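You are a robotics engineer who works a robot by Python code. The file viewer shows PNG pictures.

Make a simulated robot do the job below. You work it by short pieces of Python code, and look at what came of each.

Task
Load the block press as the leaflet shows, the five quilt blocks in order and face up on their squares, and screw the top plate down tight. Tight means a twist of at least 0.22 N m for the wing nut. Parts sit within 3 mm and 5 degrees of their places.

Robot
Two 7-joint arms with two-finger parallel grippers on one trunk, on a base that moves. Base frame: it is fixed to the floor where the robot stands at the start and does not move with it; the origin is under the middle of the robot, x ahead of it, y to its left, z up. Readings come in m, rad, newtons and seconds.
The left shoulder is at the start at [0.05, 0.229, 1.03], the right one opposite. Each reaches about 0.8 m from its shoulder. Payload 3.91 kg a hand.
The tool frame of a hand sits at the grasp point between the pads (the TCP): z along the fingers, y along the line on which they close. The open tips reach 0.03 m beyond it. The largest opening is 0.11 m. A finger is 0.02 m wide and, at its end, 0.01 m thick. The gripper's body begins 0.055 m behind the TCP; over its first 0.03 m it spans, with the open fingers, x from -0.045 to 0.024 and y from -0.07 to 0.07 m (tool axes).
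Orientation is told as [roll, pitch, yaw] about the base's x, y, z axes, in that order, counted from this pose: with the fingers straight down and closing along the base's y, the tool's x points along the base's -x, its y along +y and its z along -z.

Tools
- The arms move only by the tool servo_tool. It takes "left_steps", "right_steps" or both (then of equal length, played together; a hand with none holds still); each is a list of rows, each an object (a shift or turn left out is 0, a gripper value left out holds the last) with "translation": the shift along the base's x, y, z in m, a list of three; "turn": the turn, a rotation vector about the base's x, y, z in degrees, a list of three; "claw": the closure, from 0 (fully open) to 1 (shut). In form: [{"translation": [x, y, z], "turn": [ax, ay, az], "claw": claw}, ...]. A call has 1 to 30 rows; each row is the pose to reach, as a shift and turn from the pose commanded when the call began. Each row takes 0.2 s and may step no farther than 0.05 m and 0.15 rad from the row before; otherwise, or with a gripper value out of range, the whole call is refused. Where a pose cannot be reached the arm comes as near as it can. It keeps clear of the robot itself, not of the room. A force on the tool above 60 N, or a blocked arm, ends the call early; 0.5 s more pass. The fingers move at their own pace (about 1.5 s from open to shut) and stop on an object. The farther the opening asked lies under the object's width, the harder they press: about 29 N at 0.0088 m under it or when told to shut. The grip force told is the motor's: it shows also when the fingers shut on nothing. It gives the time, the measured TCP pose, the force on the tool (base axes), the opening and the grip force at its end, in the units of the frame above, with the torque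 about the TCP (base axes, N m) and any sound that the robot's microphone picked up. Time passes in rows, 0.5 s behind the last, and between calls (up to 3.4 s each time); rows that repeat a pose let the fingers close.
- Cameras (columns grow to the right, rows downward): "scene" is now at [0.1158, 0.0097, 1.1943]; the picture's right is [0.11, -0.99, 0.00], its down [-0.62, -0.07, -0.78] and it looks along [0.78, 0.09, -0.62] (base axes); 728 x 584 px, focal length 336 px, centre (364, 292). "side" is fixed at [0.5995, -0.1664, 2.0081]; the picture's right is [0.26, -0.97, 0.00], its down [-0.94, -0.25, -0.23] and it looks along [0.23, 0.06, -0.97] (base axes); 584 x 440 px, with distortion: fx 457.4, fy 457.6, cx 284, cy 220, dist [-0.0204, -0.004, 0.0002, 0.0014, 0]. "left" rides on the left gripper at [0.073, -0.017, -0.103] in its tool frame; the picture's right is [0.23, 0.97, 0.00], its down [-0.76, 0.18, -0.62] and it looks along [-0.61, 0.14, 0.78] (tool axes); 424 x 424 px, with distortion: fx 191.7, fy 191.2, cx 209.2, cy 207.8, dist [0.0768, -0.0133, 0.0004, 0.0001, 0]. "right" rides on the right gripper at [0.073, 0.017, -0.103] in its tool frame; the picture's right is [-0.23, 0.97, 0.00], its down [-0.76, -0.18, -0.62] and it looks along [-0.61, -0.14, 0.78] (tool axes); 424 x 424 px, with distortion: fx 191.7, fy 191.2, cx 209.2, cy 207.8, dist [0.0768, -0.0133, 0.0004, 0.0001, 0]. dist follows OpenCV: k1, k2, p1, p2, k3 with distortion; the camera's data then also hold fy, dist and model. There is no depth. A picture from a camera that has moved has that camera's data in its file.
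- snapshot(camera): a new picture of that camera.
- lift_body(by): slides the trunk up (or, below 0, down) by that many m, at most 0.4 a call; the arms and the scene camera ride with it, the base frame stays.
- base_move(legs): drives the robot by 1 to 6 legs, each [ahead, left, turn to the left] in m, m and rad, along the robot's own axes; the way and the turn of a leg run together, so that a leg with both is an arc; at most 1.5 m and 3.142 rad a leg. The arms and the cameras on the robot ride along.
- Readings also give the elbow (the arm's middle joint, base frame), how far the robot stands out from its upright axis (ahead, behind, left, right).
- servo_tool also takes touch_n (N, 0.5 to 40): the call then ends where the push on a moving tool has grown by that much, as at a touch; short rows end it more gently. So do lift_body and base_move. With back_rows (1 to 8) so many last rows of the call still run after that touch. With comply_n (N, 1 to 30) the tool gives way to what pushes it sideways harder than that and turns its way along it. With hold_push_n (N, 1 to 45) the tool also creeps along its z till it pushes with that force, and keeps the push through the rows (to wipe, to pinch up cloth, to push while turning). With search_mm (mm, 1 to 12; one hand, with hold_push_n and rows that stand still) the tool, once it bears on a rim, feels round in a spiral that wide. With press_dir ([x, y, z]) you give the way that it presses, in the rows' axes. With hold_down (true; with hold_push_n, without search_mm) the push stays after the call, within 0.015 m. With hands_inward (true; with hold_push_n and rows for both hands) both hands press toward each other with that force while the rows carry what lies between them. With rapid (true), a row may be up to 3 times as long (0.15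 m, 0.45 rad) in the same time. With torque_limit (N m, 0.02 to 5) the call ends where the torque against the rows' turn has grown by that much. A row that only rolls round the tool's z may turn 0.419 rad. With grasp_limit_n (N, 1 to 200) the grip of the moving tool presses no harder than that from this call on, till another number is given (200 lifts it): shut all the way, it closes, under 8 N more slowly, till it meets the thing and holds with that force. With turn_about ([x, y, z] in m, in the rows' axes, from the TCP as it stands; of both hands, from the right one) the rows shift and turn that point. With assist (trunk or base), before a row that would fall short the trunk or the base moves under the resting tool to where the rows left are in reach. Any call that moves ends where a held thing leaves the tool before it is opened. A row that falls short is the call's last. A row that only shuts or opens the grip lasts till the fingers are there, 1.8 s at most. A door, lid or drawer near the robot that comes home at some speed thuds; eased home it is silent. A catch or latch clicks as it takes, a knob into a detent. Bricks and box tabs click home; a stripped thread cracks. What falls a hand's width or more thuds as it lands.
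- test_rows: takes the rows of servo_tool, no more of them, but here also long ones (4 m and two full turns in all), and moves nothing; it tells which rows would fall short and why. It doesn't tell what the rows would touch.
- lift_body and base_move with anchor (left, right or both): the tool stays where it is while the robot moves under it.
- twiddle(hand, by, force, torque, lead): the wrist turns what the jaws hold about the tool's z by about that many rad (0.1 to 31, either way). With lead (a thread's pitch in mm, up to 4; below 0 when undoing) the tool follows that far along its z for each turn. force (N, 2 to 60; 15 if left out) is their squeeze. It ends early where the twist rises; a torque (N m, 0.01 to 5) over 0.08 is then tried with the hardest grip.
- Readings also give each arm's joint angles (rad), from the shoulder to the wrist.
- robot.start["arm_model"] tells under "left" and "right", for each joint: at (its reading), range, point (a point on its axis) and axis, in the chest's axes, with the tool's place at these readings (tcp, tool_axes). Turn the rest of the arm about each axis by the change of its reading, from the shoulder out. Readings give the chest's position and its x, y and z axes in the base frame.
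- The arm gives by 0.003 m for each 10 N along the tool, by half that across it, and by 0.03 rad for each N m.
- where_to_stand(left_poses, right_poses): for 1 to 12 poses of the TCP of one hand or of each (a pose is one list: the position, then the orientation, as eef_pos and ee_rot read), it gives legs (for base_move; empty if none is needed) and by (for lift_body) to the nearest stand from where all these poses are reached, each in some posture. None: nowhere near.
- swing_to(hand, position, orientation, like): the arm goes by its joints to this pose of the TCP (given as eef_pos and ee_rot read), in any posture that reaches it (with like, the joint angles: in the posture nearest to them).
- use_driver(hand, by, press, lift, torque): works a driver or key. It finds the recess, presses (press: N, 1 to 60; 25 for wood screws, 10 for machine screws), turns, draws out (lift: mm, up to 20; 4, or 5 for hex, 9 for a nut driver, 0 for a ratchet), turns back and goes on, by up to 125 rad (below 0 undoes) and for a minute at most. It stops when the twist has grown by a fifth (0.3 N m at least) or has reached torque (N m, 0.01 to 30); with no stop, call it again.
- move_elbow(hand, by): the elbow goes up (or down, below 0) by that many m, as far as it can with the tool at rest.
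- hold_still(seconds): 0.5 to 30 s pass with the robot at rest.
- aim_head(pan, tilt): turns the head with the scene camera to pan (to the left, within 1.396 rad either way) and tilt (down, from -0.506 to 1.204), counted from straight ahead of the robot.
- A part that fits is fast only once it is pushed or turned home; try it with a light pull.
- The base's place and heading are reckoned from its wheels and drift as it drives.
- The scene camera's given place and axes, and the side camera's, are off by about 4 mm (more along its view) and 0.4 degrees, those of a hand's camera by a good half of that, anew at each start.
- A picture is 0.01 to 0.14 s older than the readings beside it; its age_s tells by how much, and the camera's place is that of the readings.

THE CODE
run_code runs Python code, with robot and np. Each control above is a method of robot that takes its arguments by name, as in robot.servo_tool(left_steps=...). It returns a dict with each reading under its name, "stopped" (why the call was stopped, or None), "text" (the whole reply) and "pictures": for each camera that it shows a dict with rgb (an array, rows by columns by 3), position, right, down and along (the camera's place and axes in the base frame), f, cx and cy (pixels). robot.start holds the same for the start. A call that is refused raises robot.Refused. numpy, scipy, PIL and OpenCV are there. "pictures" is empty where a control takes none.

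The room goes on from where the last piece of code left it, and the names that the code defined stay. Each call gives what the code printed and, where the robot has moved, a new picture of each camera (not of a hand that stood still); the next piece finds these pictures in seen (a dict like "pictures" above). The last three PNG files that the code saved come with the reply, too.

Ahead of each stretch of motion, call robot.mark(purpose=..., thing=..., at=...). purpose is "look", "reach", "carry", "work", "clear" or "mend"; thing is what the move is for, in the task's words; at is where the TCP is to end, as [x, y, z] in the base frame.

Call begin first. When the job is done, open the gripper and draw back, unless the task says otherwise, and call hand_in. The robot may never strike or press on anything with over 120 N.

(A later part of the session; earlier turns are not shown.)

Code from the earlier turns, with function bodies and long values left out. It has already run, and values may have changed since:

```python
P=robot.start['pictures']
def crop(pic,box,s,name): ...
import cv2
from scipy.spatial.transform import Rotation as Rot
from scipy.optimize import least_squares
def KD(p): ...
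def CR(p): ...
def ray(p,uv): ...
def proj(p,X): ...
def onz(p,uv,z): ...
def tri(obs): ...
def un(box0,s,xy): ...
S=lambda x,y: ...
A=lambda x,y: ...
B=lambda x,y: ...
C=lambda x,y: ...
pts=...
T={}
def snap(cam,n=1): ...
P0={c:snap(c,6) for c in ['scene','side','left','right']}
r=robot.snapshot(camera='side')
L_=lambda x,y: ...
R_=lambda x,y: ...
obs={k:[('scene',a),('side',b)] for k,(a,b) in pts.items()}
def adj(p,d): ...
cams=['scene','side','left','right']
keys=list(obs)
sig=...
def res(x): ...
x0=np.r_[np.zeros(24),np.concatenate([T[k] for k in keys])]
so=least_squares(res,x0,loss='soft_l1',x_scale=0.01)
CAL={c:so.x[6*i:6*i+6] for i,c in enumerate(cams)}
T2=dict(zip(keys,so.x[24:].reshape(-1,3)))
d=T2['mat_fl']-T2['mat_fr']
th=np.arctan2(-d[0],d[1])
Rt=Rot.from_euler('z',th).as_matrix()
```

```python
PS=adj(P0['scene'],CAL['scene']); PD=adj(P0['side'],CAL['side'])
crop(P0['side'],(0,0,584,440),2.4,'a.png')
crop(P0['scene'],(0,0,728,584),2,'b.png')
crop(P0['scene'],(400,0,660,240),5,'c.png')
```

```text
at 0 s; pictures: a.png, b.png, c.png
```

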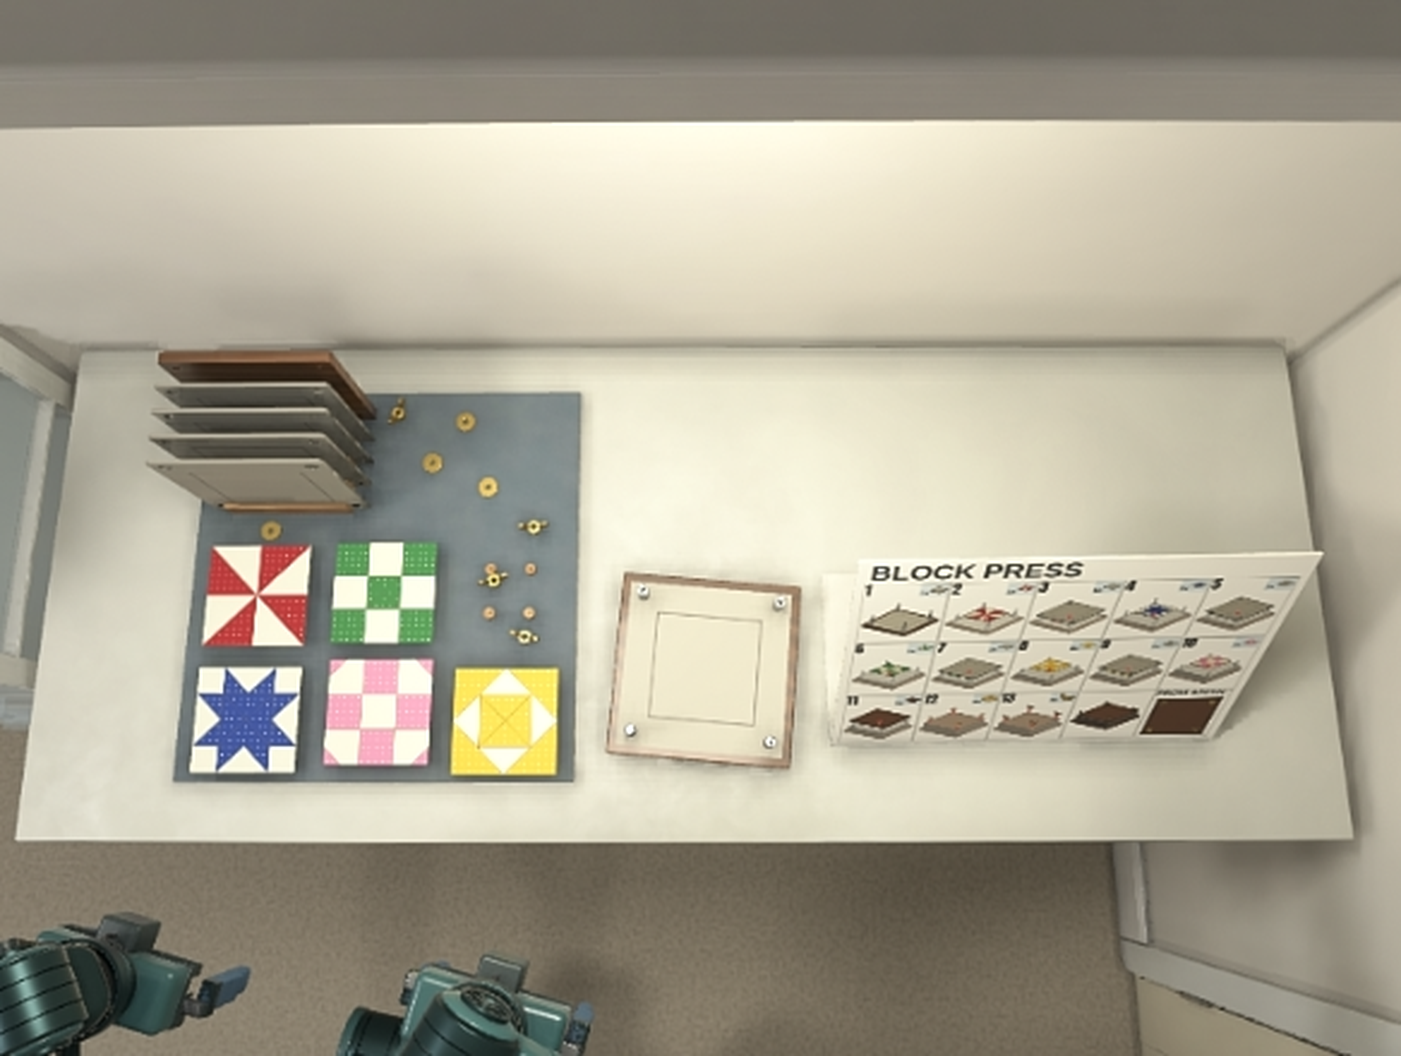

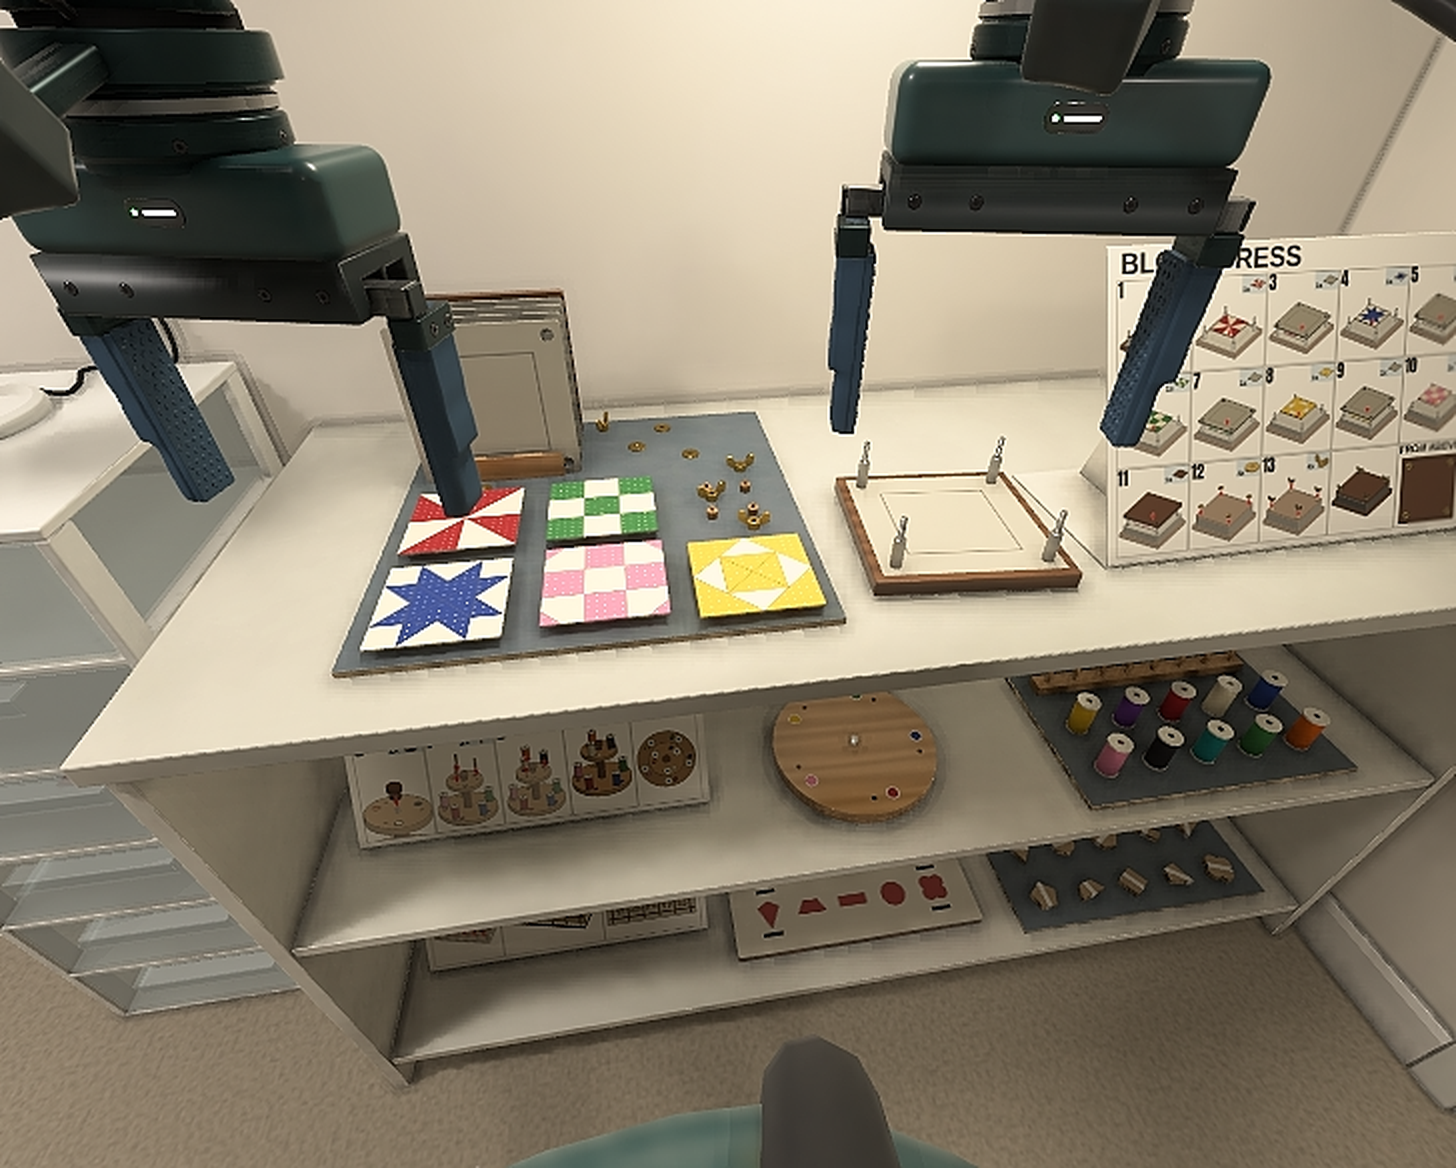

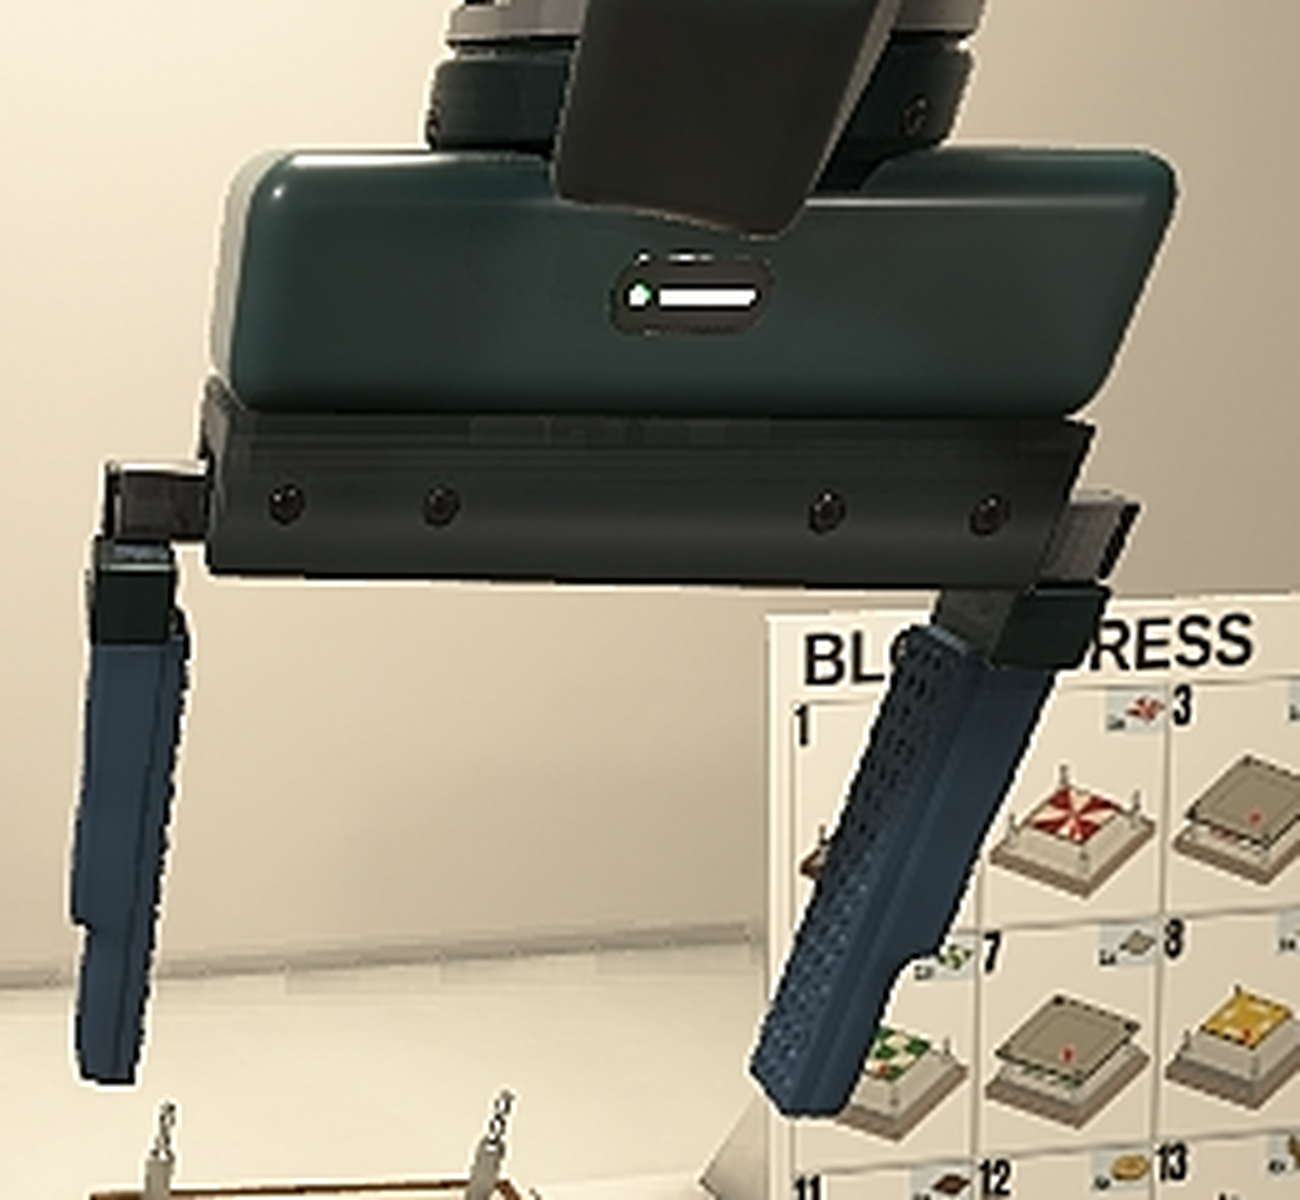

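```python
s2=lambda x,y: un((0,0),2.4,(x,y)); c2=lambda x,y: un((0,0),2,(x,y))
ZT=0.780
for n,xy in dict(tfl=(16,839),tfr=(1353,838),tbl=(82,351),tbr=(1284,345),leaf_bl=(843,742),leaf_br=(1212,738),leafbase_back=(823,574)).items():
    print(n,onz(PD,s2(*xy),ZT)@Rt)
print('tfl tri',tri([(PD,s2(16,839)),(PS,c2(61,768))])[0]@Rt)
print('leaf tl',tri([(PD,s2(860,560)),(PS,c2(1106,246))])[0]@Rt)
print('leaf bl',tri([(PD,s2(843,742)),(PS,c2(1108,566))])[0]@Rt)
print('foot l',onz(PS,c2(408,1087),0)@Rt,'foot r',onz(PS,c2(1275,935),0)@Rt)
for z in [0.2,0.3,0.4,0.6,0.8]:
    print(z,'teal',onz(PS,c2(750,1106),z),'dark',onz(PS,c2(812,1038),z))
# gripper silhouette in the right tool frame
def toolR(rpy): return Rot.from_euler('xyz',rpy).as_matrix()@np.diag([-1.,1,-1])
st=robot.start
Rr=toolR(st['right_ee_rot']); pr=np.array(st['right_eef_pos'])
g=lambda x,y: un((400,0),5,(x,y))
def onplane(p,uv,pt,n):
    d=ray(p,uv); return p['position']+d*((pt-p['position'])@n)/(d@n)
for n,(xy,xx) in dict(railL=((212,572),.02),railR=((1035,588),.02),bodyTL=((250,170),.03),bodyTR=((1175,170),.03),tipL_in=((133,1082),.01),tipL_out=((80,1075),.01),stepL=((75,922),.01),tipR_in=((785,1113),.01),tipR_out=((845,1112),.01),tipR_far=((752,1070),-.01),wrL=((435,100),0),wrR=((965,90),0)).items():
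    print(n,(onplane(PS,g(*xy),pr+Rr[:,0]*xx,Rr[:,0])-pr)@Rr)
def TW(u,v,z): return Rt@np.array([u,v,z])
for u in [0.7,0.8,0.9,0.98]:
    r=robot.where_to_stand(left_poses=[list(TW(u,0.2,0.83))+[0,0,th]],right_poses=[list(TW(u,0.05,0.83))+[0,0,th]]); print(u,r['text'])
r=robot.where_to_stand(left_poses=[list(TW(.97,0.02,0.82))+[0,0,th]]); print(r)
```

```text
tfl [0.4871 0.4129 0.78  ]
tfr [ 0.4827 -1.042   0.78  ]
tbl [1.056  0.4096 0.78  ]
tbr [ 1.0557 -1.042   0.78  ]
leaf_bl [ 0.5893 -0.4917  0.78  ]
leaf_br [ 0.5909 -0.8997  0.78  ]
leafbase_back [ 0.7775 -0.4761  0.78  ]
tfl tri [0.4869 0.4148 0.777 ]
leaf tl [ 0.7385 -0.4751  1.0437]
leaf bl [ 0.5921 -0.489   0.7771]
foot l [0.494  0.3959 0.    ] foot r [ 0.4921 -1.0251  0.    ]
0.2 teal [0.3574 0.011  0.2   ] dark [ 0.4366 -0.0615  0.2   ]
0.3 teal [0.333  0.0106 0.3   ] dark [ 0.4042 -0.0545  0.3   ]
0.4 teal [0.3086 0.0103 0.4   ] dark [ 0.3717 -0.0476  0.4   ]
0.6 teal [0.2597 0.0095 0.6   ] dark [ 0.3069 -0.0337  0.6   ]
0.8 teal [0.2109 0.0088 0.8   ] dark [ 0.2421 -0.0197  0.8   ]
railL [ 0.02    0.0524 -0.0542]
railR [ 0.02   -0.0599 -0.0543]
bodyTL [ 0.03    0.0549 -0.1004]
bodyTR [ 0.03   -0.0516 -0.1004]
tipL_in [0.01   0.0538 0.0305]
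tipL_out [0.01   0.0634 0.0297]
stepL [0.01   0.0669 0.0016]
tipR_in [ 0.01   -0.0588  0.0305]
tipR_out [ 0.01   -0.0686  0.0298]
tipR_far [-0.01   -0.0598  0.0319]
wrL [ 0.      0.0293 -0.1072]
wrR [ 0.     -0.0371 -0.108 ]
0.7 legs: [[0.15, 0.15, 0.0], [0.0, 0.0, 0.262]]
by: 0.0
0.8 legs: None
by: None
0.9 legs: None
by: None
0.98 legs: None
by: None
{'stopped': None, 'text': 'legs: [[0.15, 0.15, 0.0], [0.0, 0.0, -1.047]]\nby: 0.0', 'legs': [[0.15, 0.15, 0.0], [0.0, 0.0, -1.047]], 'by': 0.0, 'pictures': {}}
at 0 s; pictures: scene, side
```

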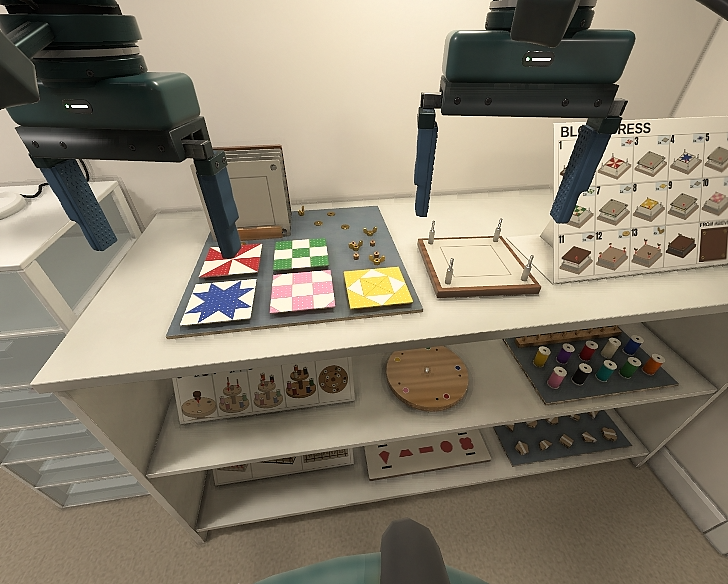

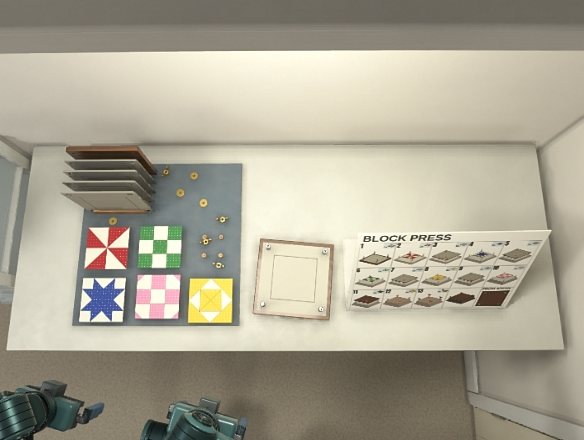

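```python
AM=robot.start['arm_model']
def rv(a,t):
    a=a/np.linalg.norm(a); K=np.array([[0,-a[2],a[1]],[a[2],0,-a[0]],[-a[1],a[0],0]]); return np.eye(3)+np.sin(t)*K+(1-np.cos(t))*K@K
AMn={h:{k:np.array(v) for k,v in AM[h].items()} for h in AM}
def fk(h,q,full=False):
    m=AMn[h]; R=np.eye(3); t=np.zeros(3); ps=[];ax=[]
    for i in range(7):
        ps.append(R@m['point'][i]+t); ax.append(R@m['axis'][i])
        Ri=rv(m['axis'][i],q[i]-m['at'][i]); ti=m['point'][i]-Ri@m['point'][i]
        t=R@ti+t; R=R@Ri
    p=R@m['tcp']+t; O=R@m['tool_axes'].T
    return (p,O,np.array(ps),np.array(ax)) if full else (p,O)
def ik(h,p,O,q0,it=80,center=0.15):
    m=AMn[h]; lo,hi=m['range'].T; q=np.array(q0,float); mid=(lo+hi)/2; half=(hi-lo)/2
    for k in range(it):
        pp,OO,ps,ax=fk(h,q,True)
        e=np.r_[p-pp,0.3*Rot.from_matrix(O@OO.T).as_rotvec()]
        J=np.vstack([np.cross(ax,pp-ps).T,0.3*ax.T])
        Jp=J.T@np.linalg.inv(J@J.T+2e-4*np.eye(6))
        g=-((q-mid)/half)**5
        dq=Jp@e+(center*(np.eye(7)-np.linalg.pinv(J)@J)@g if k<it-15 else 0)
        s=np.abs(dq).max()
        if s>0.3: dq*=0.3/s
        q=np.clip(q+dq,lo,hi)
    pp,OO=fk(h,q)
    return q,np.linalg.norm(p-pp),np.linalg.norm(Rot.from_matrix(O@OO.T).as_rotvec()),np.min(np.minimum(q-lo,hi-q))
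Rz=lambda d: Rot.from_euler('z',d,degrees=True).as_matrix()
Rx=lambda d: Rot.from_euler('x',d,degrees=True).as_matrix()
Ry=lambda d: Rot.from_euler('y',d,degrees=True).as_matrix()
D0=np.diag([-1.,1,-1])
def pair(c,Ro,half,tilt=10,prot=0.004,off=0.0,cam=('out','out')):
    """object frame Ro (z = face normal, y toward left hand); returns TCP poses"""
    out={}
    for (h,s),cm in zip((('left',1),('right',-1)),cam):
        yaw=(-90 if cm=='out' else 90)*s
        O=Rx(-s*tilt)@Rz(yaw)@D0
        inward=O[:,0]*(-1 if cm=='out' else 1)
        contact=np.array([off,s*half,0])
        p=contact-inward*0.01-O[:,2]*(0.03-prot)
        out[h]=(c+Ro@p,Ro@O)
    return out
def tochest(b,p,O):
    R=Rz(b[2]); return R.T@(p-np.array([b[0],b[1],b[3]])),R.T@O
q0={h:np.array(AM[h]['at']) for h in AM}
def chk(name,b,ps,qs):
    o={}
    for h in ps:
        p,O=tochest(b,*ps[h]); q,ep,er,mg=ik(h,p,O,qs[h]); o[h]=q
        P_=fk(h,q,True)[2]; W=lambda x: Rz(b[2])@x+np.array([b[0],b[1],b[3]])
        print(f"{name:10s}{h:6s} err {ep:.3f} {er:.2f} marg {mg:.2f} q",np.round(q,2),'elbow',np.round(W(P_[3]),2),'reach %.3f'%np.linalg.norm(P_[5]-P_[1]))
    return o
qs=chk('red',(0.18,0.16,0,1.03),pair(np.array([.753,.162,.798]),np.eye(3),.057),q0)
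qb=chk('board1',(0.18,0.13,0,1.03),pair(np.array([.857,.131,.877]),Ry(-90),.089,off=0.02),qs)
chk('plate',(0.18,0.13,0,1.03),pair(np.array([.979,.131,.877]),Ry(-90),.089,off=0.02),qb)
for b in [(0.18,-0.1,-50,1.03),(0.18,-0.2,-50,1.03),(0.18,-0.15,-70,1.03),(0.18,-0.05,-60,1.03)]:
    print(b)
    chk('pressB',b,pair(np.array([.67,-.341,.80]),Rz(-95.2),.089),qs)
    chk('pressb',b,pair(np.array([.67,-.341,.80]),Rz(-95.2),.057),qs)
```

```text
red       left   err 0.149 0.31 marg 0.00 q [-1.15  2.57  1.01  1.27  2.14 -1.09 -0.83] elbow [0.48 0.54 1.13] reach 0.516
red       right  err 0.001 0.91 marg 0.00 q [ 1.48  0.31 -1.47  1.12 -1.56  1.47 -3.  ] elbow [ 0.53 -0.14  1.  ] reach 0.538
board1    left   err 0.138 0.24 marg 0.00 q [-1.15  2.57  0.76  1.71 -0.24 -1.12  0.84] elbow [0.48 0.52 1.13] reach 0.431
board1    right  err 0.019 0.38 marg 0.00 q [ 2.    0.11 -2.57  1.67 -2.86  1.13 -1.96] elbow [ 0.52 -0.12  1.14] reach 0.440
plate     left   err 0.266 0.40 marg 0.00 q [-1.15  2.57  0.77  1.27 -0.28 -0.86  0.97] elbow [0.48 0.52 1.13] reach 0.514
plate     right  err 0.018 0.52 marg 0.00 q [ 1.76  0.01 -2.57  0.98 -2.86  0.7  -1.88] elbow [ 0.54 -0.09  1.07] reach 0.558
(0.18, -0.1, -50, 1.03)
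pressB    left   err 0.046 0.10 marg 0.00 q [-1.15  2.57  0.71  1.02  2.38 -1.29 -2.17] elbow [ 0.67 -0.08  1.12] reach 0.552
pressB    right  err 0.000 0.00 marg 0.28 q [ 1.63 -0.13 -1.7   1.36 -1.6   1.32 -2.43] elbow [ 0.28 -0.48  1.05] reach 0.500
pressb    left   err 0.018 0.04 marg 0.00 q [-1.15  2.57  0.73  1.19  2.32 -1.24 -2.05] elbow [ 0.67 -0.08  1.13] reach 0.528
pressb    right  err 0.000 0.00 marg 0.18 q [ 1.6  -0.22 -1.68  1.16 -1.59  1.33 -2.53] elbow [ 0.29 -0.46  1.04] reach 0.532
(0.18, -0.2, -50, 1.03)
pressB    left   err 0.000 0.00 marg 0.09 q [-1.06  2.32  0.66  1.39  2.2  -1.24 -2.11] elbow [ 0.68 -0.1   1.12] reach 0.494
pressB    right  err 0.000 0.00 marg 0.07 q [ 1.64 -0.33 -1.69  1.35 -1.62  1.34 -2.23] elbow [ 0.31 -0.53  1.05] reach 0.501
pressb    left   err 0.000 0.00 marg 0.15 q [-1.    2.29  0.64  1.54  2.17 -1.2  -2.01] elbow [ 0.68 -0.09  1.13] reach 0.466
pressb    right  err 0.004 0.01 marg 0.00 q [ 1.6  -0.4  -1.67  1.16 -1.62  1.36 -2.34] elbow [ 0.32 -0.51  1.04] reach 0.532
(0.18, -0.15, -70, 1.03)
pressB    left   err 0.000 0.00 marg 0.58 q [-0.57  1.87  0.27  1.58  2.   -1.32 -1.97] elbow [ 0.71 -0.08  1.1 ] reach 0.459
pressB    right  err 0.114 0.20 marg 0.00 q [ 1.54 -0.4  -1.61  1.08 -1.68  1.39 -2.59] elbow [ 0.21 -0.49  1.02] reach 0.544
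pressb    left   err 0.000 0.00 marg 0.68 q [-0.47  1.83  0.21  1.71  1.95 -1.32 -1.86] elbow [ 0.71 -0.07  1.1 ] reach 0.430
pressb    right  err 0.167 0.28 marg 0.00 q [ 1.52 -0.4  -1.6   0.92 -1.68  1.39 -2.66] elbow [ 0.21 -0.49  1.02] reach 0.564
(0.18, -0.05, -60, 1.03)
pressB    left   err 0.016 0.03 marg 0.00 q [-1.15  2.5   0.63  1.04  2.4  -1.28 -2.13] elbow [ 0.68 -0.1   1.12] reach 0.550
pressB    right  err 0.000 0.00 marg 0.12 q [ 1.59 -0.29 -1.66  1.1  -1.58  1.33 -2.71] elbow [ 0.24 -0.41  1.03] reach 0.542
pressb    left   err 0.002 0.00 marg 0.00 q [-1.15  2.44  0.71  1.21  2.28 -1.25 -1.99] elbow [ 0.68 -0.08  1.12] reach 0.525
pressb    right  err 0.009 0.02 marg 0.00 q [ 1.56 -0.4  -1.64  0.84 -1.59  1.35 -2.83] elbow [ 0.27 -0.38  1.03] reach 0.573
at 0 s; pictures: none, as the robot has not moved
```

```python
rng=np.random.default_rng(0)
def sols(h,b,pose,n=40):
    p,O=tochest(b,*pose); lo,hi=AMn[h]['range'].T; out=[]
    for i in range(n):
        q,ep,er,mg=ik(h,p,O,rng.uniform(lo,hi),it=70)
        if ep<1e-3 and er<5e-3 and not any(np.abs(q-o[0]).max()<0.5 for o in out): out.append((q,mg))
    for q,mg in sorted(out,key=lambda o:-o[1]):
        P_=fk(h,q,True)[2]; print('   ',h,np.round(q,2),'m %.2f'%mg,'elbow',np.round(Rz(b[2])@P_[3]+[b[0],b[1],b[3]],2))
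    return out
for name,b,ps in [('red',(0.18,0.16,0,1.03),pair(np.array([.753,.162,.798]),np.eye(3),.057)),
  ('board1',(0.18,0.13,0,1.03),pair(np.array([.857,.131,.877]),Ry(-90),.089,off=0.02)),
  ('press',(0.17,-0.12,-45,1.03),pair(np.array([.67,-.341,.80]),Rz(-95.2),.089))]:
    print(name)
    for h in ps: sols(h,b,ps[h],25)
crop(P0['left'],(120,0,300,60),6,'a.png');crop(P0['right'],(60,0,300,60),6,'b.png')
```

```text
red
    left [ 1.67  0.3  -1.83  1.12 -1.26  1.28  2.33] m 0.67 elbow [0.53 0.46 1.05]
    left [ 1.49  0.32 -1.5   1.12  1.6  -1.46 -0.78] m 0.55 elbow [0.53 0.47 1.01]
    left [ 1.38  0.3  -1.28  1.12 -1.72  1.57  2.36] m 0.44 elbow [0.53 0.46 0.98]
    right [ 1.56  0.31 -1.62  1.12  1.7  -1.39 -0.78] m 0.61 elbow [ 0.53 -0.14  1.02]
    right [ 1.43  0.3  -1.38  1.12 -1.64  1.52  2.37] m 0.49 elbow [ 0.53 -0.14  0.99]
board1
    left [ 1.26  0.59 -1.57  1.64 -0.39 -0.9   0.2 ] m 0.88 elbow [0.49 0.52 0.95]
    left [ 0.74  0.41 -0.83  1.64 -0.4  -0.69 -0.46] m 0.81 elbow [0.44 0.47 0.83]
    left [ 0.5   0.06 -0.35  1.64 -0.21 -0.56 -1.18] m 0.46 elbow [0.4  0.37 0.77]
    left [ 1.54  0.55 -1.96  1.64  2.8   0.99 -2.66] m 0.06 elbow [0.5  0.5  1.01]
    left [ 0.59  0.23 -0.55  1.64  2.82  0.61  2.32] m 0.04 elbow [0.41 0.42 0.79]
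    right [ 1.13  0.58 -1.4   1.63 -0.41 -0.86  0.07] m 0.88 elbow [ 0.48 -0.25  0.92]
    right [ 0.63  0.3  -0.64  1.63 -0.36 -0.64 -0.69] m 0.70 elbow [ 0.42 -0.18  0.8 ]
    right [ 0.49  0.01 -0.31  1.63 -0.18 -0.55 -1.26] m 0.41 elbow [ 0.39 -0.1   0.76]
    right [ 1.52  0.55 -1.93  1.63  2.8   0.98 -2.68] m 0.06 elbow [ 0.5  -0.24  1.01]
    right [ 0.58  0.23 -0.55  1.63  2.82  0.61  2.31] m 0.04 elbow [ 0.41 -0.16  0.79]
press
    left [ 1.56  0.54 -1.62  0.89 -1.4   1.61  1.05] m 0.40 elbow [ 0.66 -0.09  1.03]
    left [ 1.54  0.54 -1.58  0.89  1.72 -1.62 -2.09] m 0.38 elbow [ 0.66 -0.09  1.02]
    left [ 1.69 -0.31  1.93  0.89  1.3   1.56  0.16] m 0.09 elbow [ 0.52 -0.26  1.06]
    left [ 1.44 -0.33  1.34  0.89  1.81  1.81  0.16] m 0.07 elbow [ 0.52 -0.26  1.  ]
    right [ 1.56 -0.07 -1.62  1.41  1.44 -1.4   0.8 ] m 0.33 elbow [ 0.29 -0.5   1.03]
    right [ 1.61 -0.08 -1.68  1.41 -1.64  1.34 -2.34] m 0.32 elbow [ 0.29 -0.5   1.04]
at 0 s; pictures: a.png, b.png
```

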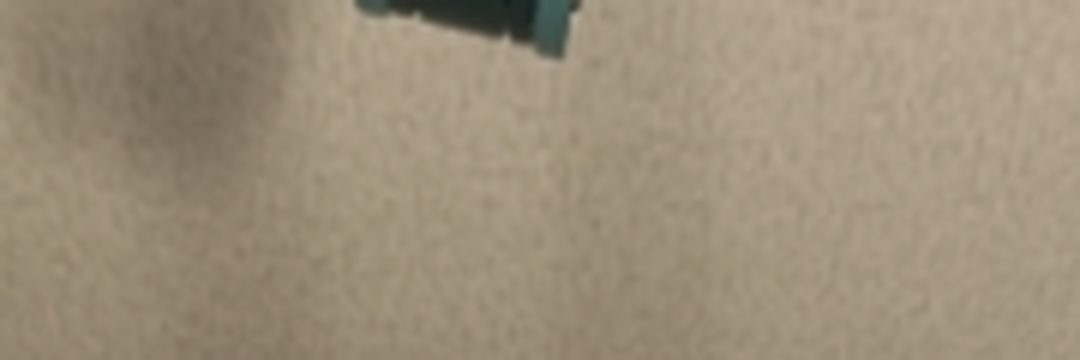

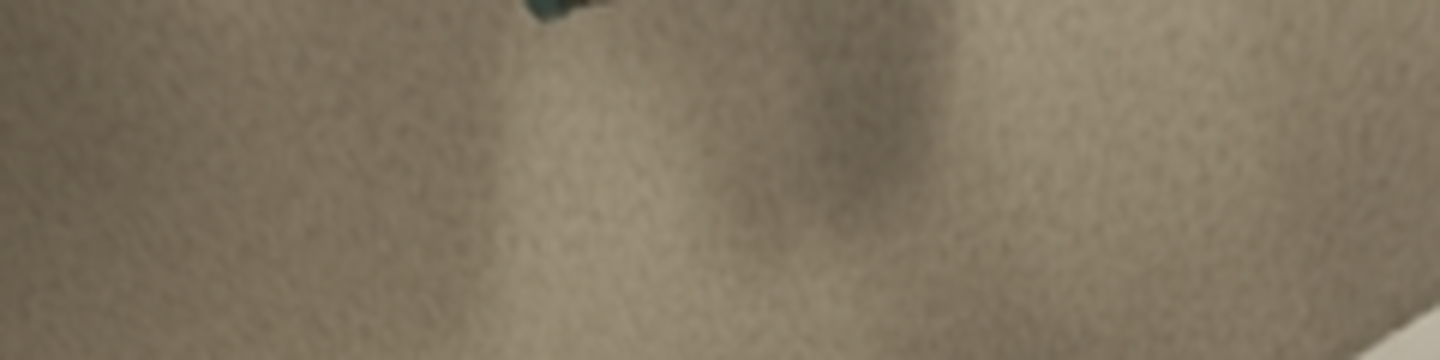

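```python
R=robot.start
def upd(r,show=True):
    global R
    R=r
    if show: brief()
    return r
def brief():
    r=R
    print('t',r.get('clock'),'stopped',r.get('stopped'),'base',r['robot x, y, heading'],'chest z',r['chest position'][2])
    for h in ('left','right'):
        print(' ',h,np.array(r[h+'_eef_pos']),np.array(r[h+'_ee_rot']),'F',r[h+'_wrist_force'],'T',r[h+'_wrist_torque'],'op',r[h+'_opening'],r[h+'_grasp_force'],'\n      q',r[h+'_joint angles'],'elb',r[h+'_elbow'])
    ex=[l for l in r['text'].split('\n') if l.split(':')[0] not in r or 'sound' in l]
    print('  extra:',ex)
def rpy(O): return list(Rot.from_matrix(O@D0).as_euler('xyz'))
def pose(h): return np.array(R[h+'_eef_pos']),toolR(R[h+'_ee_rot'])
rd=pair(np.array([.50,0,.97]),np.eye(3),.075,tilt=4)
like=[1.6,0.4,-1.7,1.4,1.6,-1.4,-0.78]
robot.mark(purpose='reach',thing='red pinwheel quilt block',at=list(rd['right'][0]))
try:
    upd(robot.swing_to(hand='right',position=list(rd['right'][0]),orientation=rpy(rd['right'][1]),like=like))
except robot.Refused as e: print('ref',e)
```

```text
t 5.4 stopped None base [0.0016, -0.0007, -0.001] chest z 1.0293
  left [0.3575 0.2146 1.0611] [ 0.    -0.002  0.002] F [0.7, -0.3, 0.2] T [0.05, 0.0, 0.02] op 0.1102 0.2 
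      q [-0.365, 2.393, 0.826, 1.937, 2.374, -1.536, 0.845] elb [0.1468, 0.4297, 1.2486]
  right [ 0.4998 -0.0859  0.9947] [-0.002 -0.075  1.572] F [0.1, 0.3, 0.1] T [0.01, -0.01, -0.01] op 0.1102 0.0 
      q [1.96, 0.422, -1.662, 1.401, 1.95, -1.637, -0.583] elb [0.3223, -0.3375, 1.1382]
  extra: []
at 5 s; pictures: scene, right, side
```

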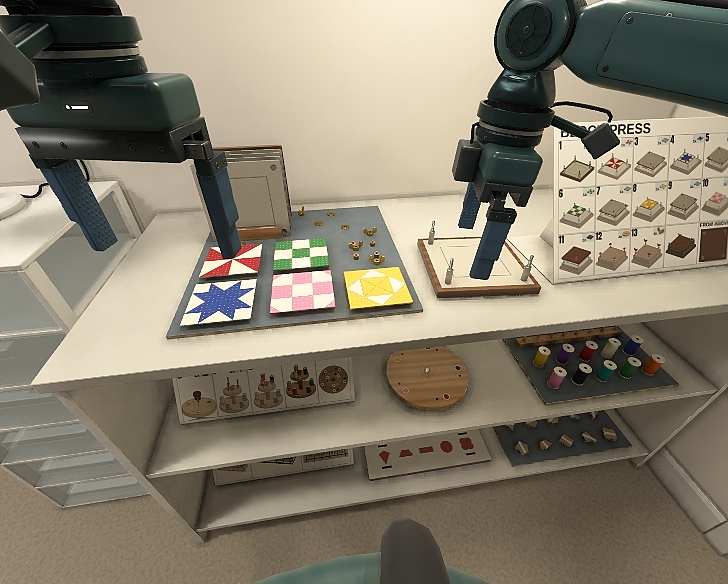

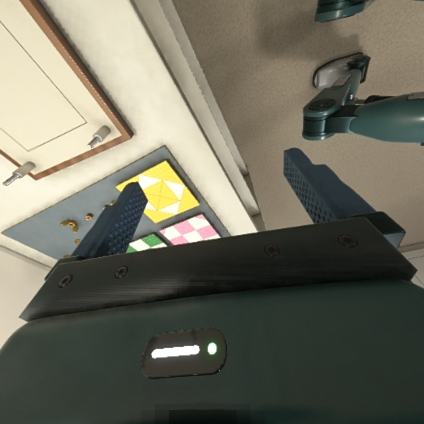

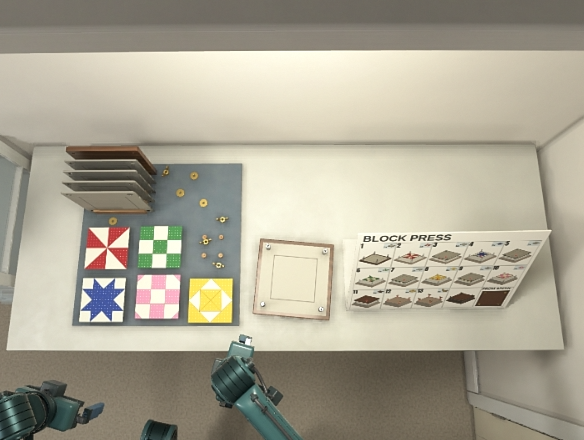

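```python
p=snap('scene',6); crop(p,(548,115,728,290),7,'a.png')
robot.mark(purpose='reach',thing='red pinwheel quilt block',at=list(rd['left'][0]))
try:
    upd(robot.swing_to(hand='left',position=list(rd['left'][0]),orientation=rpy(rd['left'][1]),like=[1.9,0.42,-1.66,1.4,1.9,-1.6,-0.6]))
except robot.Refused as e: print('ref',e)
```

```text
t 10.6 stopped None base [0.0016, -0.0007, -0.001] chest z 1.0315
  left [0.5004 0.0859 0.9959] [-0.003 -0.074 -1.565] F [0.3, -0.2, -0.1] T [0.0, 0.01, -0.01] op 0.1102 0.0 
      q [1.958, 0.421, -1.662, 1.396, 1.95, -1.641, -0.579] elb [0.3201, 0.3388, 1.1402]
  right [ 0.4999 -0.0858  0.9946] [-0.002 -0.075  1.572] F [0.3, -0.2, -0.2] T [0.01, 0.02, 0.0] op 0.1102 0.0 
      q [1.976, 0.421, -1.688, 1.403, 1.965, -1.62, -0.588] elb [0.3183, -0.3378, 1.1428]
  extra: []
at 11 s; pictures: scene, left, side, a.png
```

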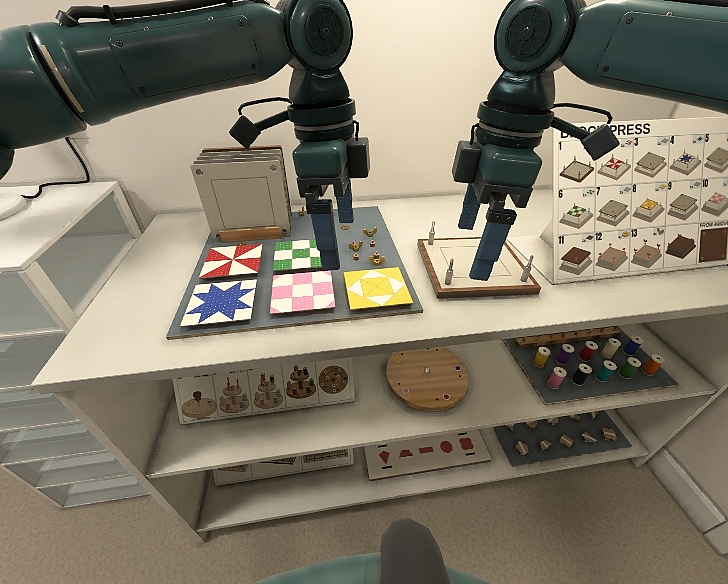

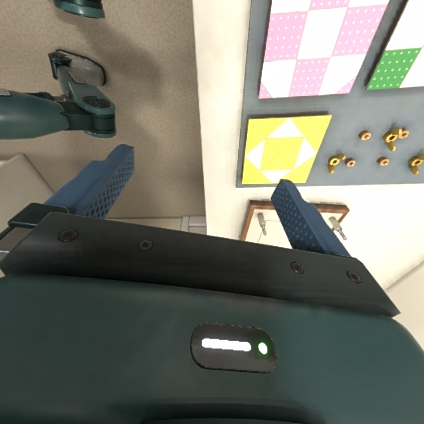

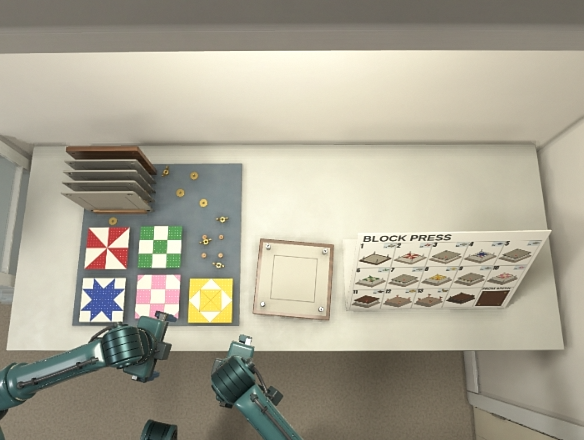

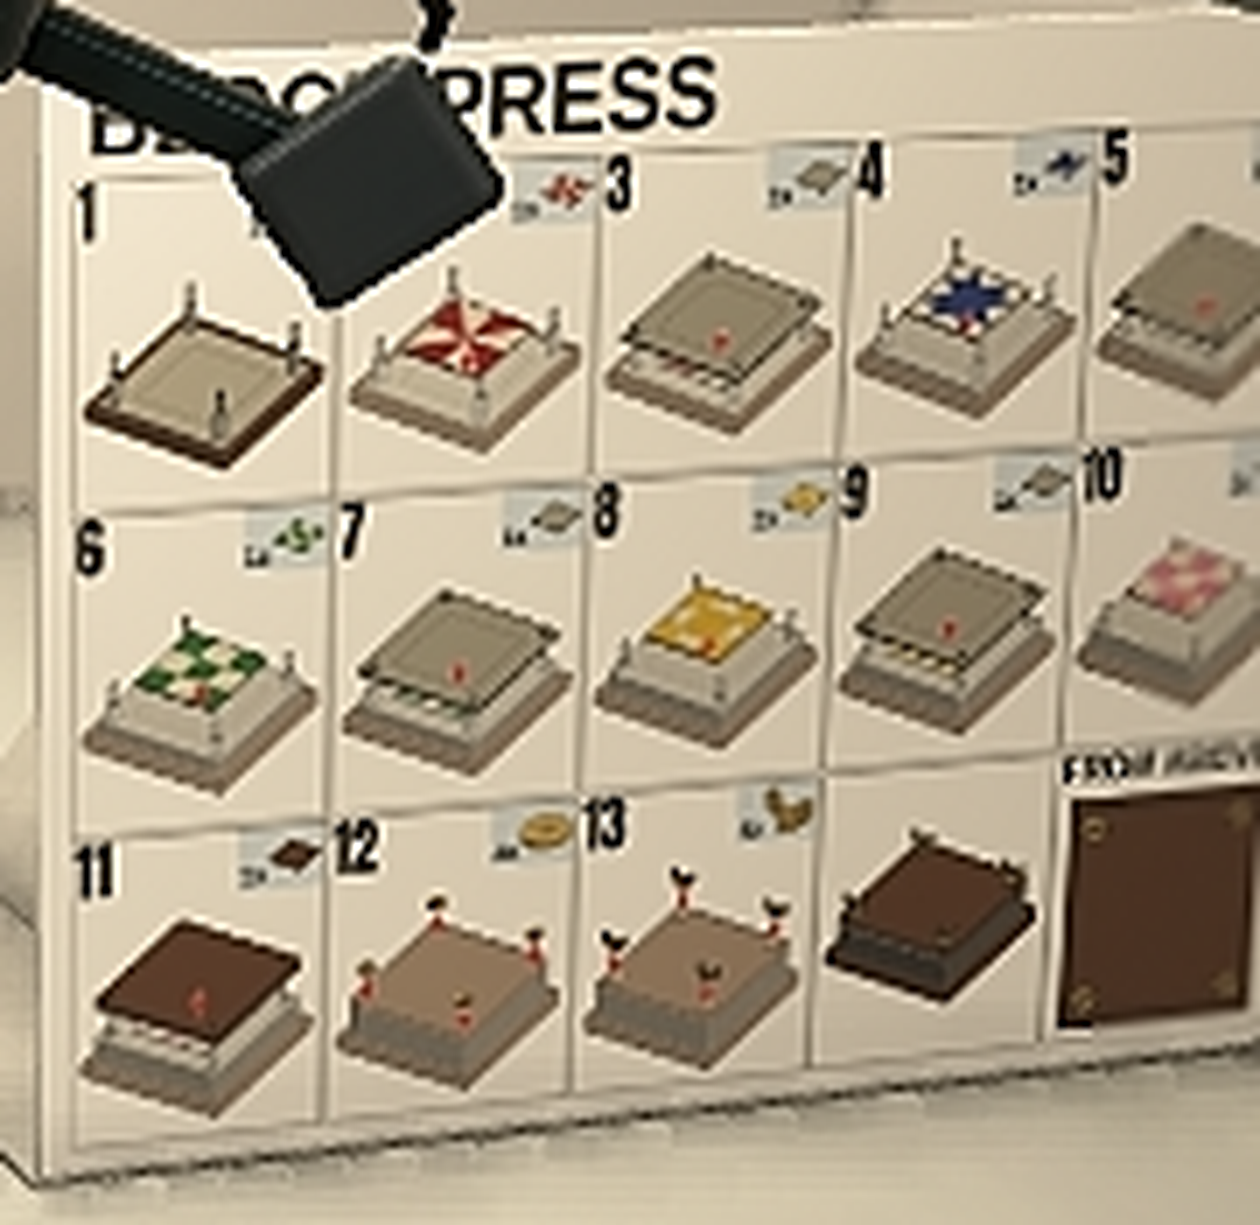

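```python
pl=snap('left',2); prr=snap('right',2); pd=snap('side',2)
print('left knee',tri([(pl,(116,124)),(prr,(303,126))]),tri([(pl,(116,124)),(adj(pd,CAL['side']),(160,421))]))
print('right knee',tri([(pl,(104,12)),(prr,(316,10))]))
def rowsto(start,goals,claw=None):
    rows=[]
    for p,O in goals:
        r={'translation':[float(x) for x in p-start[0]],'turn':[float(x) for x in np.degrees(Rot.from_matrix(O@start[1].T).as_rotvec())]}
        if claw is not None: r['claw']=claw
        rows.append(r)
    return rows
def rel(b,ps,zc=None):
    # pose pair seen from stand b, mapped to the robot as it stands now
    x,y,hd=R['robot x, y, heading']; Rh=Rz(np.degrees(hd)); o={}
    for h in ps:
        p,O=tochest(b,*ps[h]); o[h]=(Rh@p+[x,y,R['chest position'][2]],Rh@O)
    return o
def test(seq):
    r=robot.test_rows(**{h+'_steps':rowsto(pose(h),[s[h] for s in seq]) for h in seq[0]}); print(r['text']); return r
I3=np.eye(3)
red=rel((0.17,0.16,0,1.03),pair(np.array([.753,.162,.798]),I3,.057,tilt=4))
redup=rel((0.17,0.16,0,1.03),pair(np.array([.70,.162,.92]),I3,.057,tilt=4))
for b in [(0.17,-0.12,-45,1.03),(0.17,-0.16,-45,1.03)]:
    pu=rel(b,pair(np.array([.67,-.341,.90]),Rz(-95.2),.057,tilt=4)); pdn=rel(b,pair(np.array([.67,-.341,.80]),Rz(-95.2),.057,tilt=4))
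    test([red,redup,pu,pdn])
bb=(0.17,0.13,0,1.06)
test([rel(bb,pair(np.array([.857,.131,.877]),Ry(-90),.089,tilt=4,off=0.01)),rel(bb,pair(np.array([.979,.131,.877]),Ry(-90),.089,tilt=4,off=0.01)),rel(bb,pair(np.array([.979,.131,.93]),Ry(-90),.089,tilt=4,off=0.01)),rel(bb,pair(np.array([.7,.131,.93]),I3,.089,tilt=4,off=0.01))])
```

```text
left knee (array([0.3439, 0.0023, 0.7341]), [array([-0.2, -0. ]), array([-0.2,  0. ])]) (array([0.3529, 0.0575, 0.8472]), [array([-32.8, -10.9]), array([  8. , -13.6])])
right knee (array([-0.4205, -0.0052, -1.2526]), [array([0.2, 0.1]), array([ 0.2, -0.1])])
every row is in reach
every row is in reach
every row is in reach
at 11 s; pictures: scene, side
```

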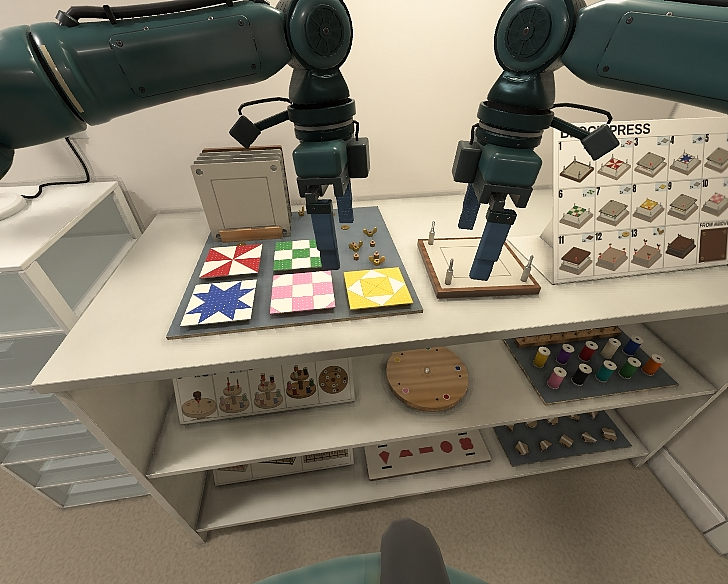

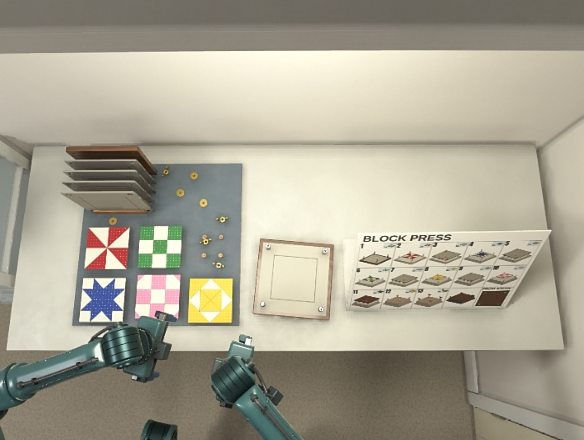

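```python
print('left knee',tri([(pl,(104,12)),(prr,(303,126)),(adj(pd,CAL['side']),(160,421))]))
print('right knee',tri([(pl,(116,124)),(prr,(316,10))]))
print('toe',onz(pl,(106,75),0.01),onz(prr,(312,80),0.01))
print(R['stands out'])
for z in [0.4,0.45,0.5]: print('shelf',z,onz(PS,c2(300,950),z)@Rt)
```

```text
left knee (array([0.2381, 0.1296, 0.4732]), [array([-3.8, -6.2]), array([1.2, 1.1]), array([ 4.4, -2.1])])
right knee (array([ 0.24  , -0.1228,  0.4634]), [array([0.4, 0. ]), array([ 0.5, -0.2])])
toe [ 0.0427 -0.1178  0.01  ] [0.0463 0.1367 0.01  ]
[0.57, 0.295, 0.402, 0.403]
shelf 0.4 [0.5175 0.4019 0.4   ]
shelf 0.45 [0.4919 0.3749 0.45  ]
shelf 0.5 [0.4663 0.3479 0.5   ]
at 11 s; pictures: none, as the robot has not moved
```

```python
robot.mark(purpose='look',thing='room at the left of the shelf, where the elbow will pass',at=R['left_eef_pos'])
upd(robot.aim_head(pan=0.85,tilt=0.45))
```

```text
t 12.0 stopped None base [0.0016, -0.0007, -0.001] chest z 1.0315
  left [0.5003 0.0856 0.9957] [-0.005 -0.075 -1.565] F [-0.8, -0.2, 0.4] T [-0.02, -0.01, 0.01] op 0.1102 0.0 
      q [1.957, 0.421, -1.66, 1.398, 1.95, -1.639, -0.578] elb [0.3199, 0.3361, 1.1387]
  right [ 0.4999 -0.0859  0.9947] [-0.002 -0.075  1.572] F [1.2, -0.1, 0.2] T [0.01, 0.01, -0.02] op 0.1102 0.1 
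      q [1.976, 0.422, -1.688, 1.403, 1.965, -1.62, -0.588] elb [0.3183, -0.3378, 1.1428]
  extra: []
at 12 s; pictures: scene, side
```

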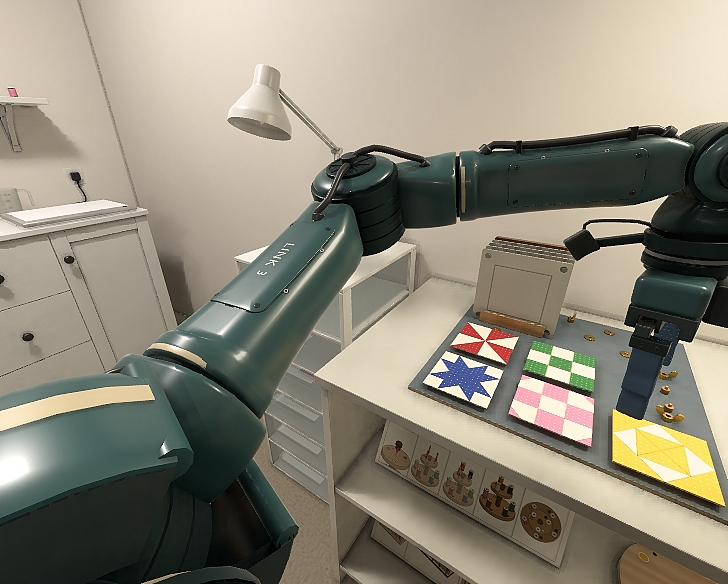

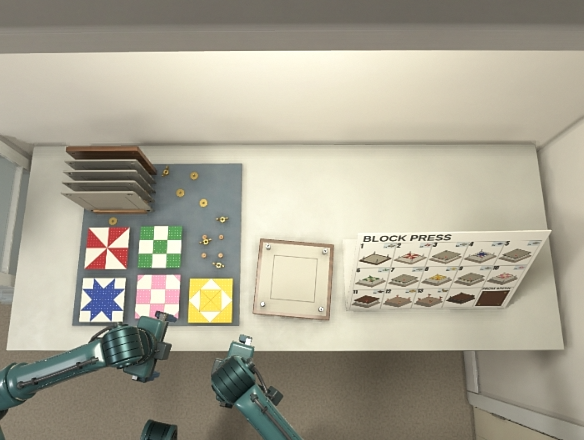

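```python
def leg_to(u,v,hd_deg):
    x,y,hd=R['robot x, y, heading']; g=TW(u,v,0); dth=th+np.radians(hd_deg)-hd
    d=Rz(-np.degrees(hd))@np.array([g[0]-x,g[1]-y,0])
    k=1 if abs(dth)<1e-6 else (dth/2)/np.sin(dth/2)
    d=k*Rz(-np.degrees(dth/2))@d
    return [float(d[0]),float(d[1]),float(dth)]
def where():
    x,y,hd=R['robot x, y, heading']; print('stand (table frame)',(np.array([x,y,0])@Rt)[:2],np.degrees(hd-th))
robot.mark(purpose='reach',thing='red pinwheel quilt block',at=list(TW(.753,.23,.83)))
upd(robot.aim_head(pan=0.0,tilt=0.65),False)
lg=leg_to(0.18,0.13,0); print(lg)
upd(robot.base_move(legs=[lg])); where()
```

```text
[0.1601518590818643, 0.15407644395483372, 0.26596120807863316]
t 15.7 stopped None base [0.1396, 0.178, 0.265] chest z 1.0313
  left [0.5999 0.3902 0.9959] [-0.003 -0.076 -1.301] F [0.2, 0.2, -0.2] T [0.0, 0.01, 0.03] op 0.1102 0.1 
      q [1.957, 0.421, -1.66, 1.398, 1.95, -1.639, -0.578] elb [0.3612, 0.5854, 1.1394]
  right [0.6449 0.2233 0.9957] [ 0.    -0.074  1.837] F [-0.7, -0.1, 0.3] T [0.02, 0.03, 0.02] op 0.1102 0.0 
      q [1.976, 0.421, -1.688, 1.401, 1.965, -1.621, -0.588] elb [0.5336, -0.0655, 1.143]
  extra: []
stand (table frame) [0.1813 0.1352] 0.002222613373524103
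at 16 s; pictures: scene, right, left, side
```

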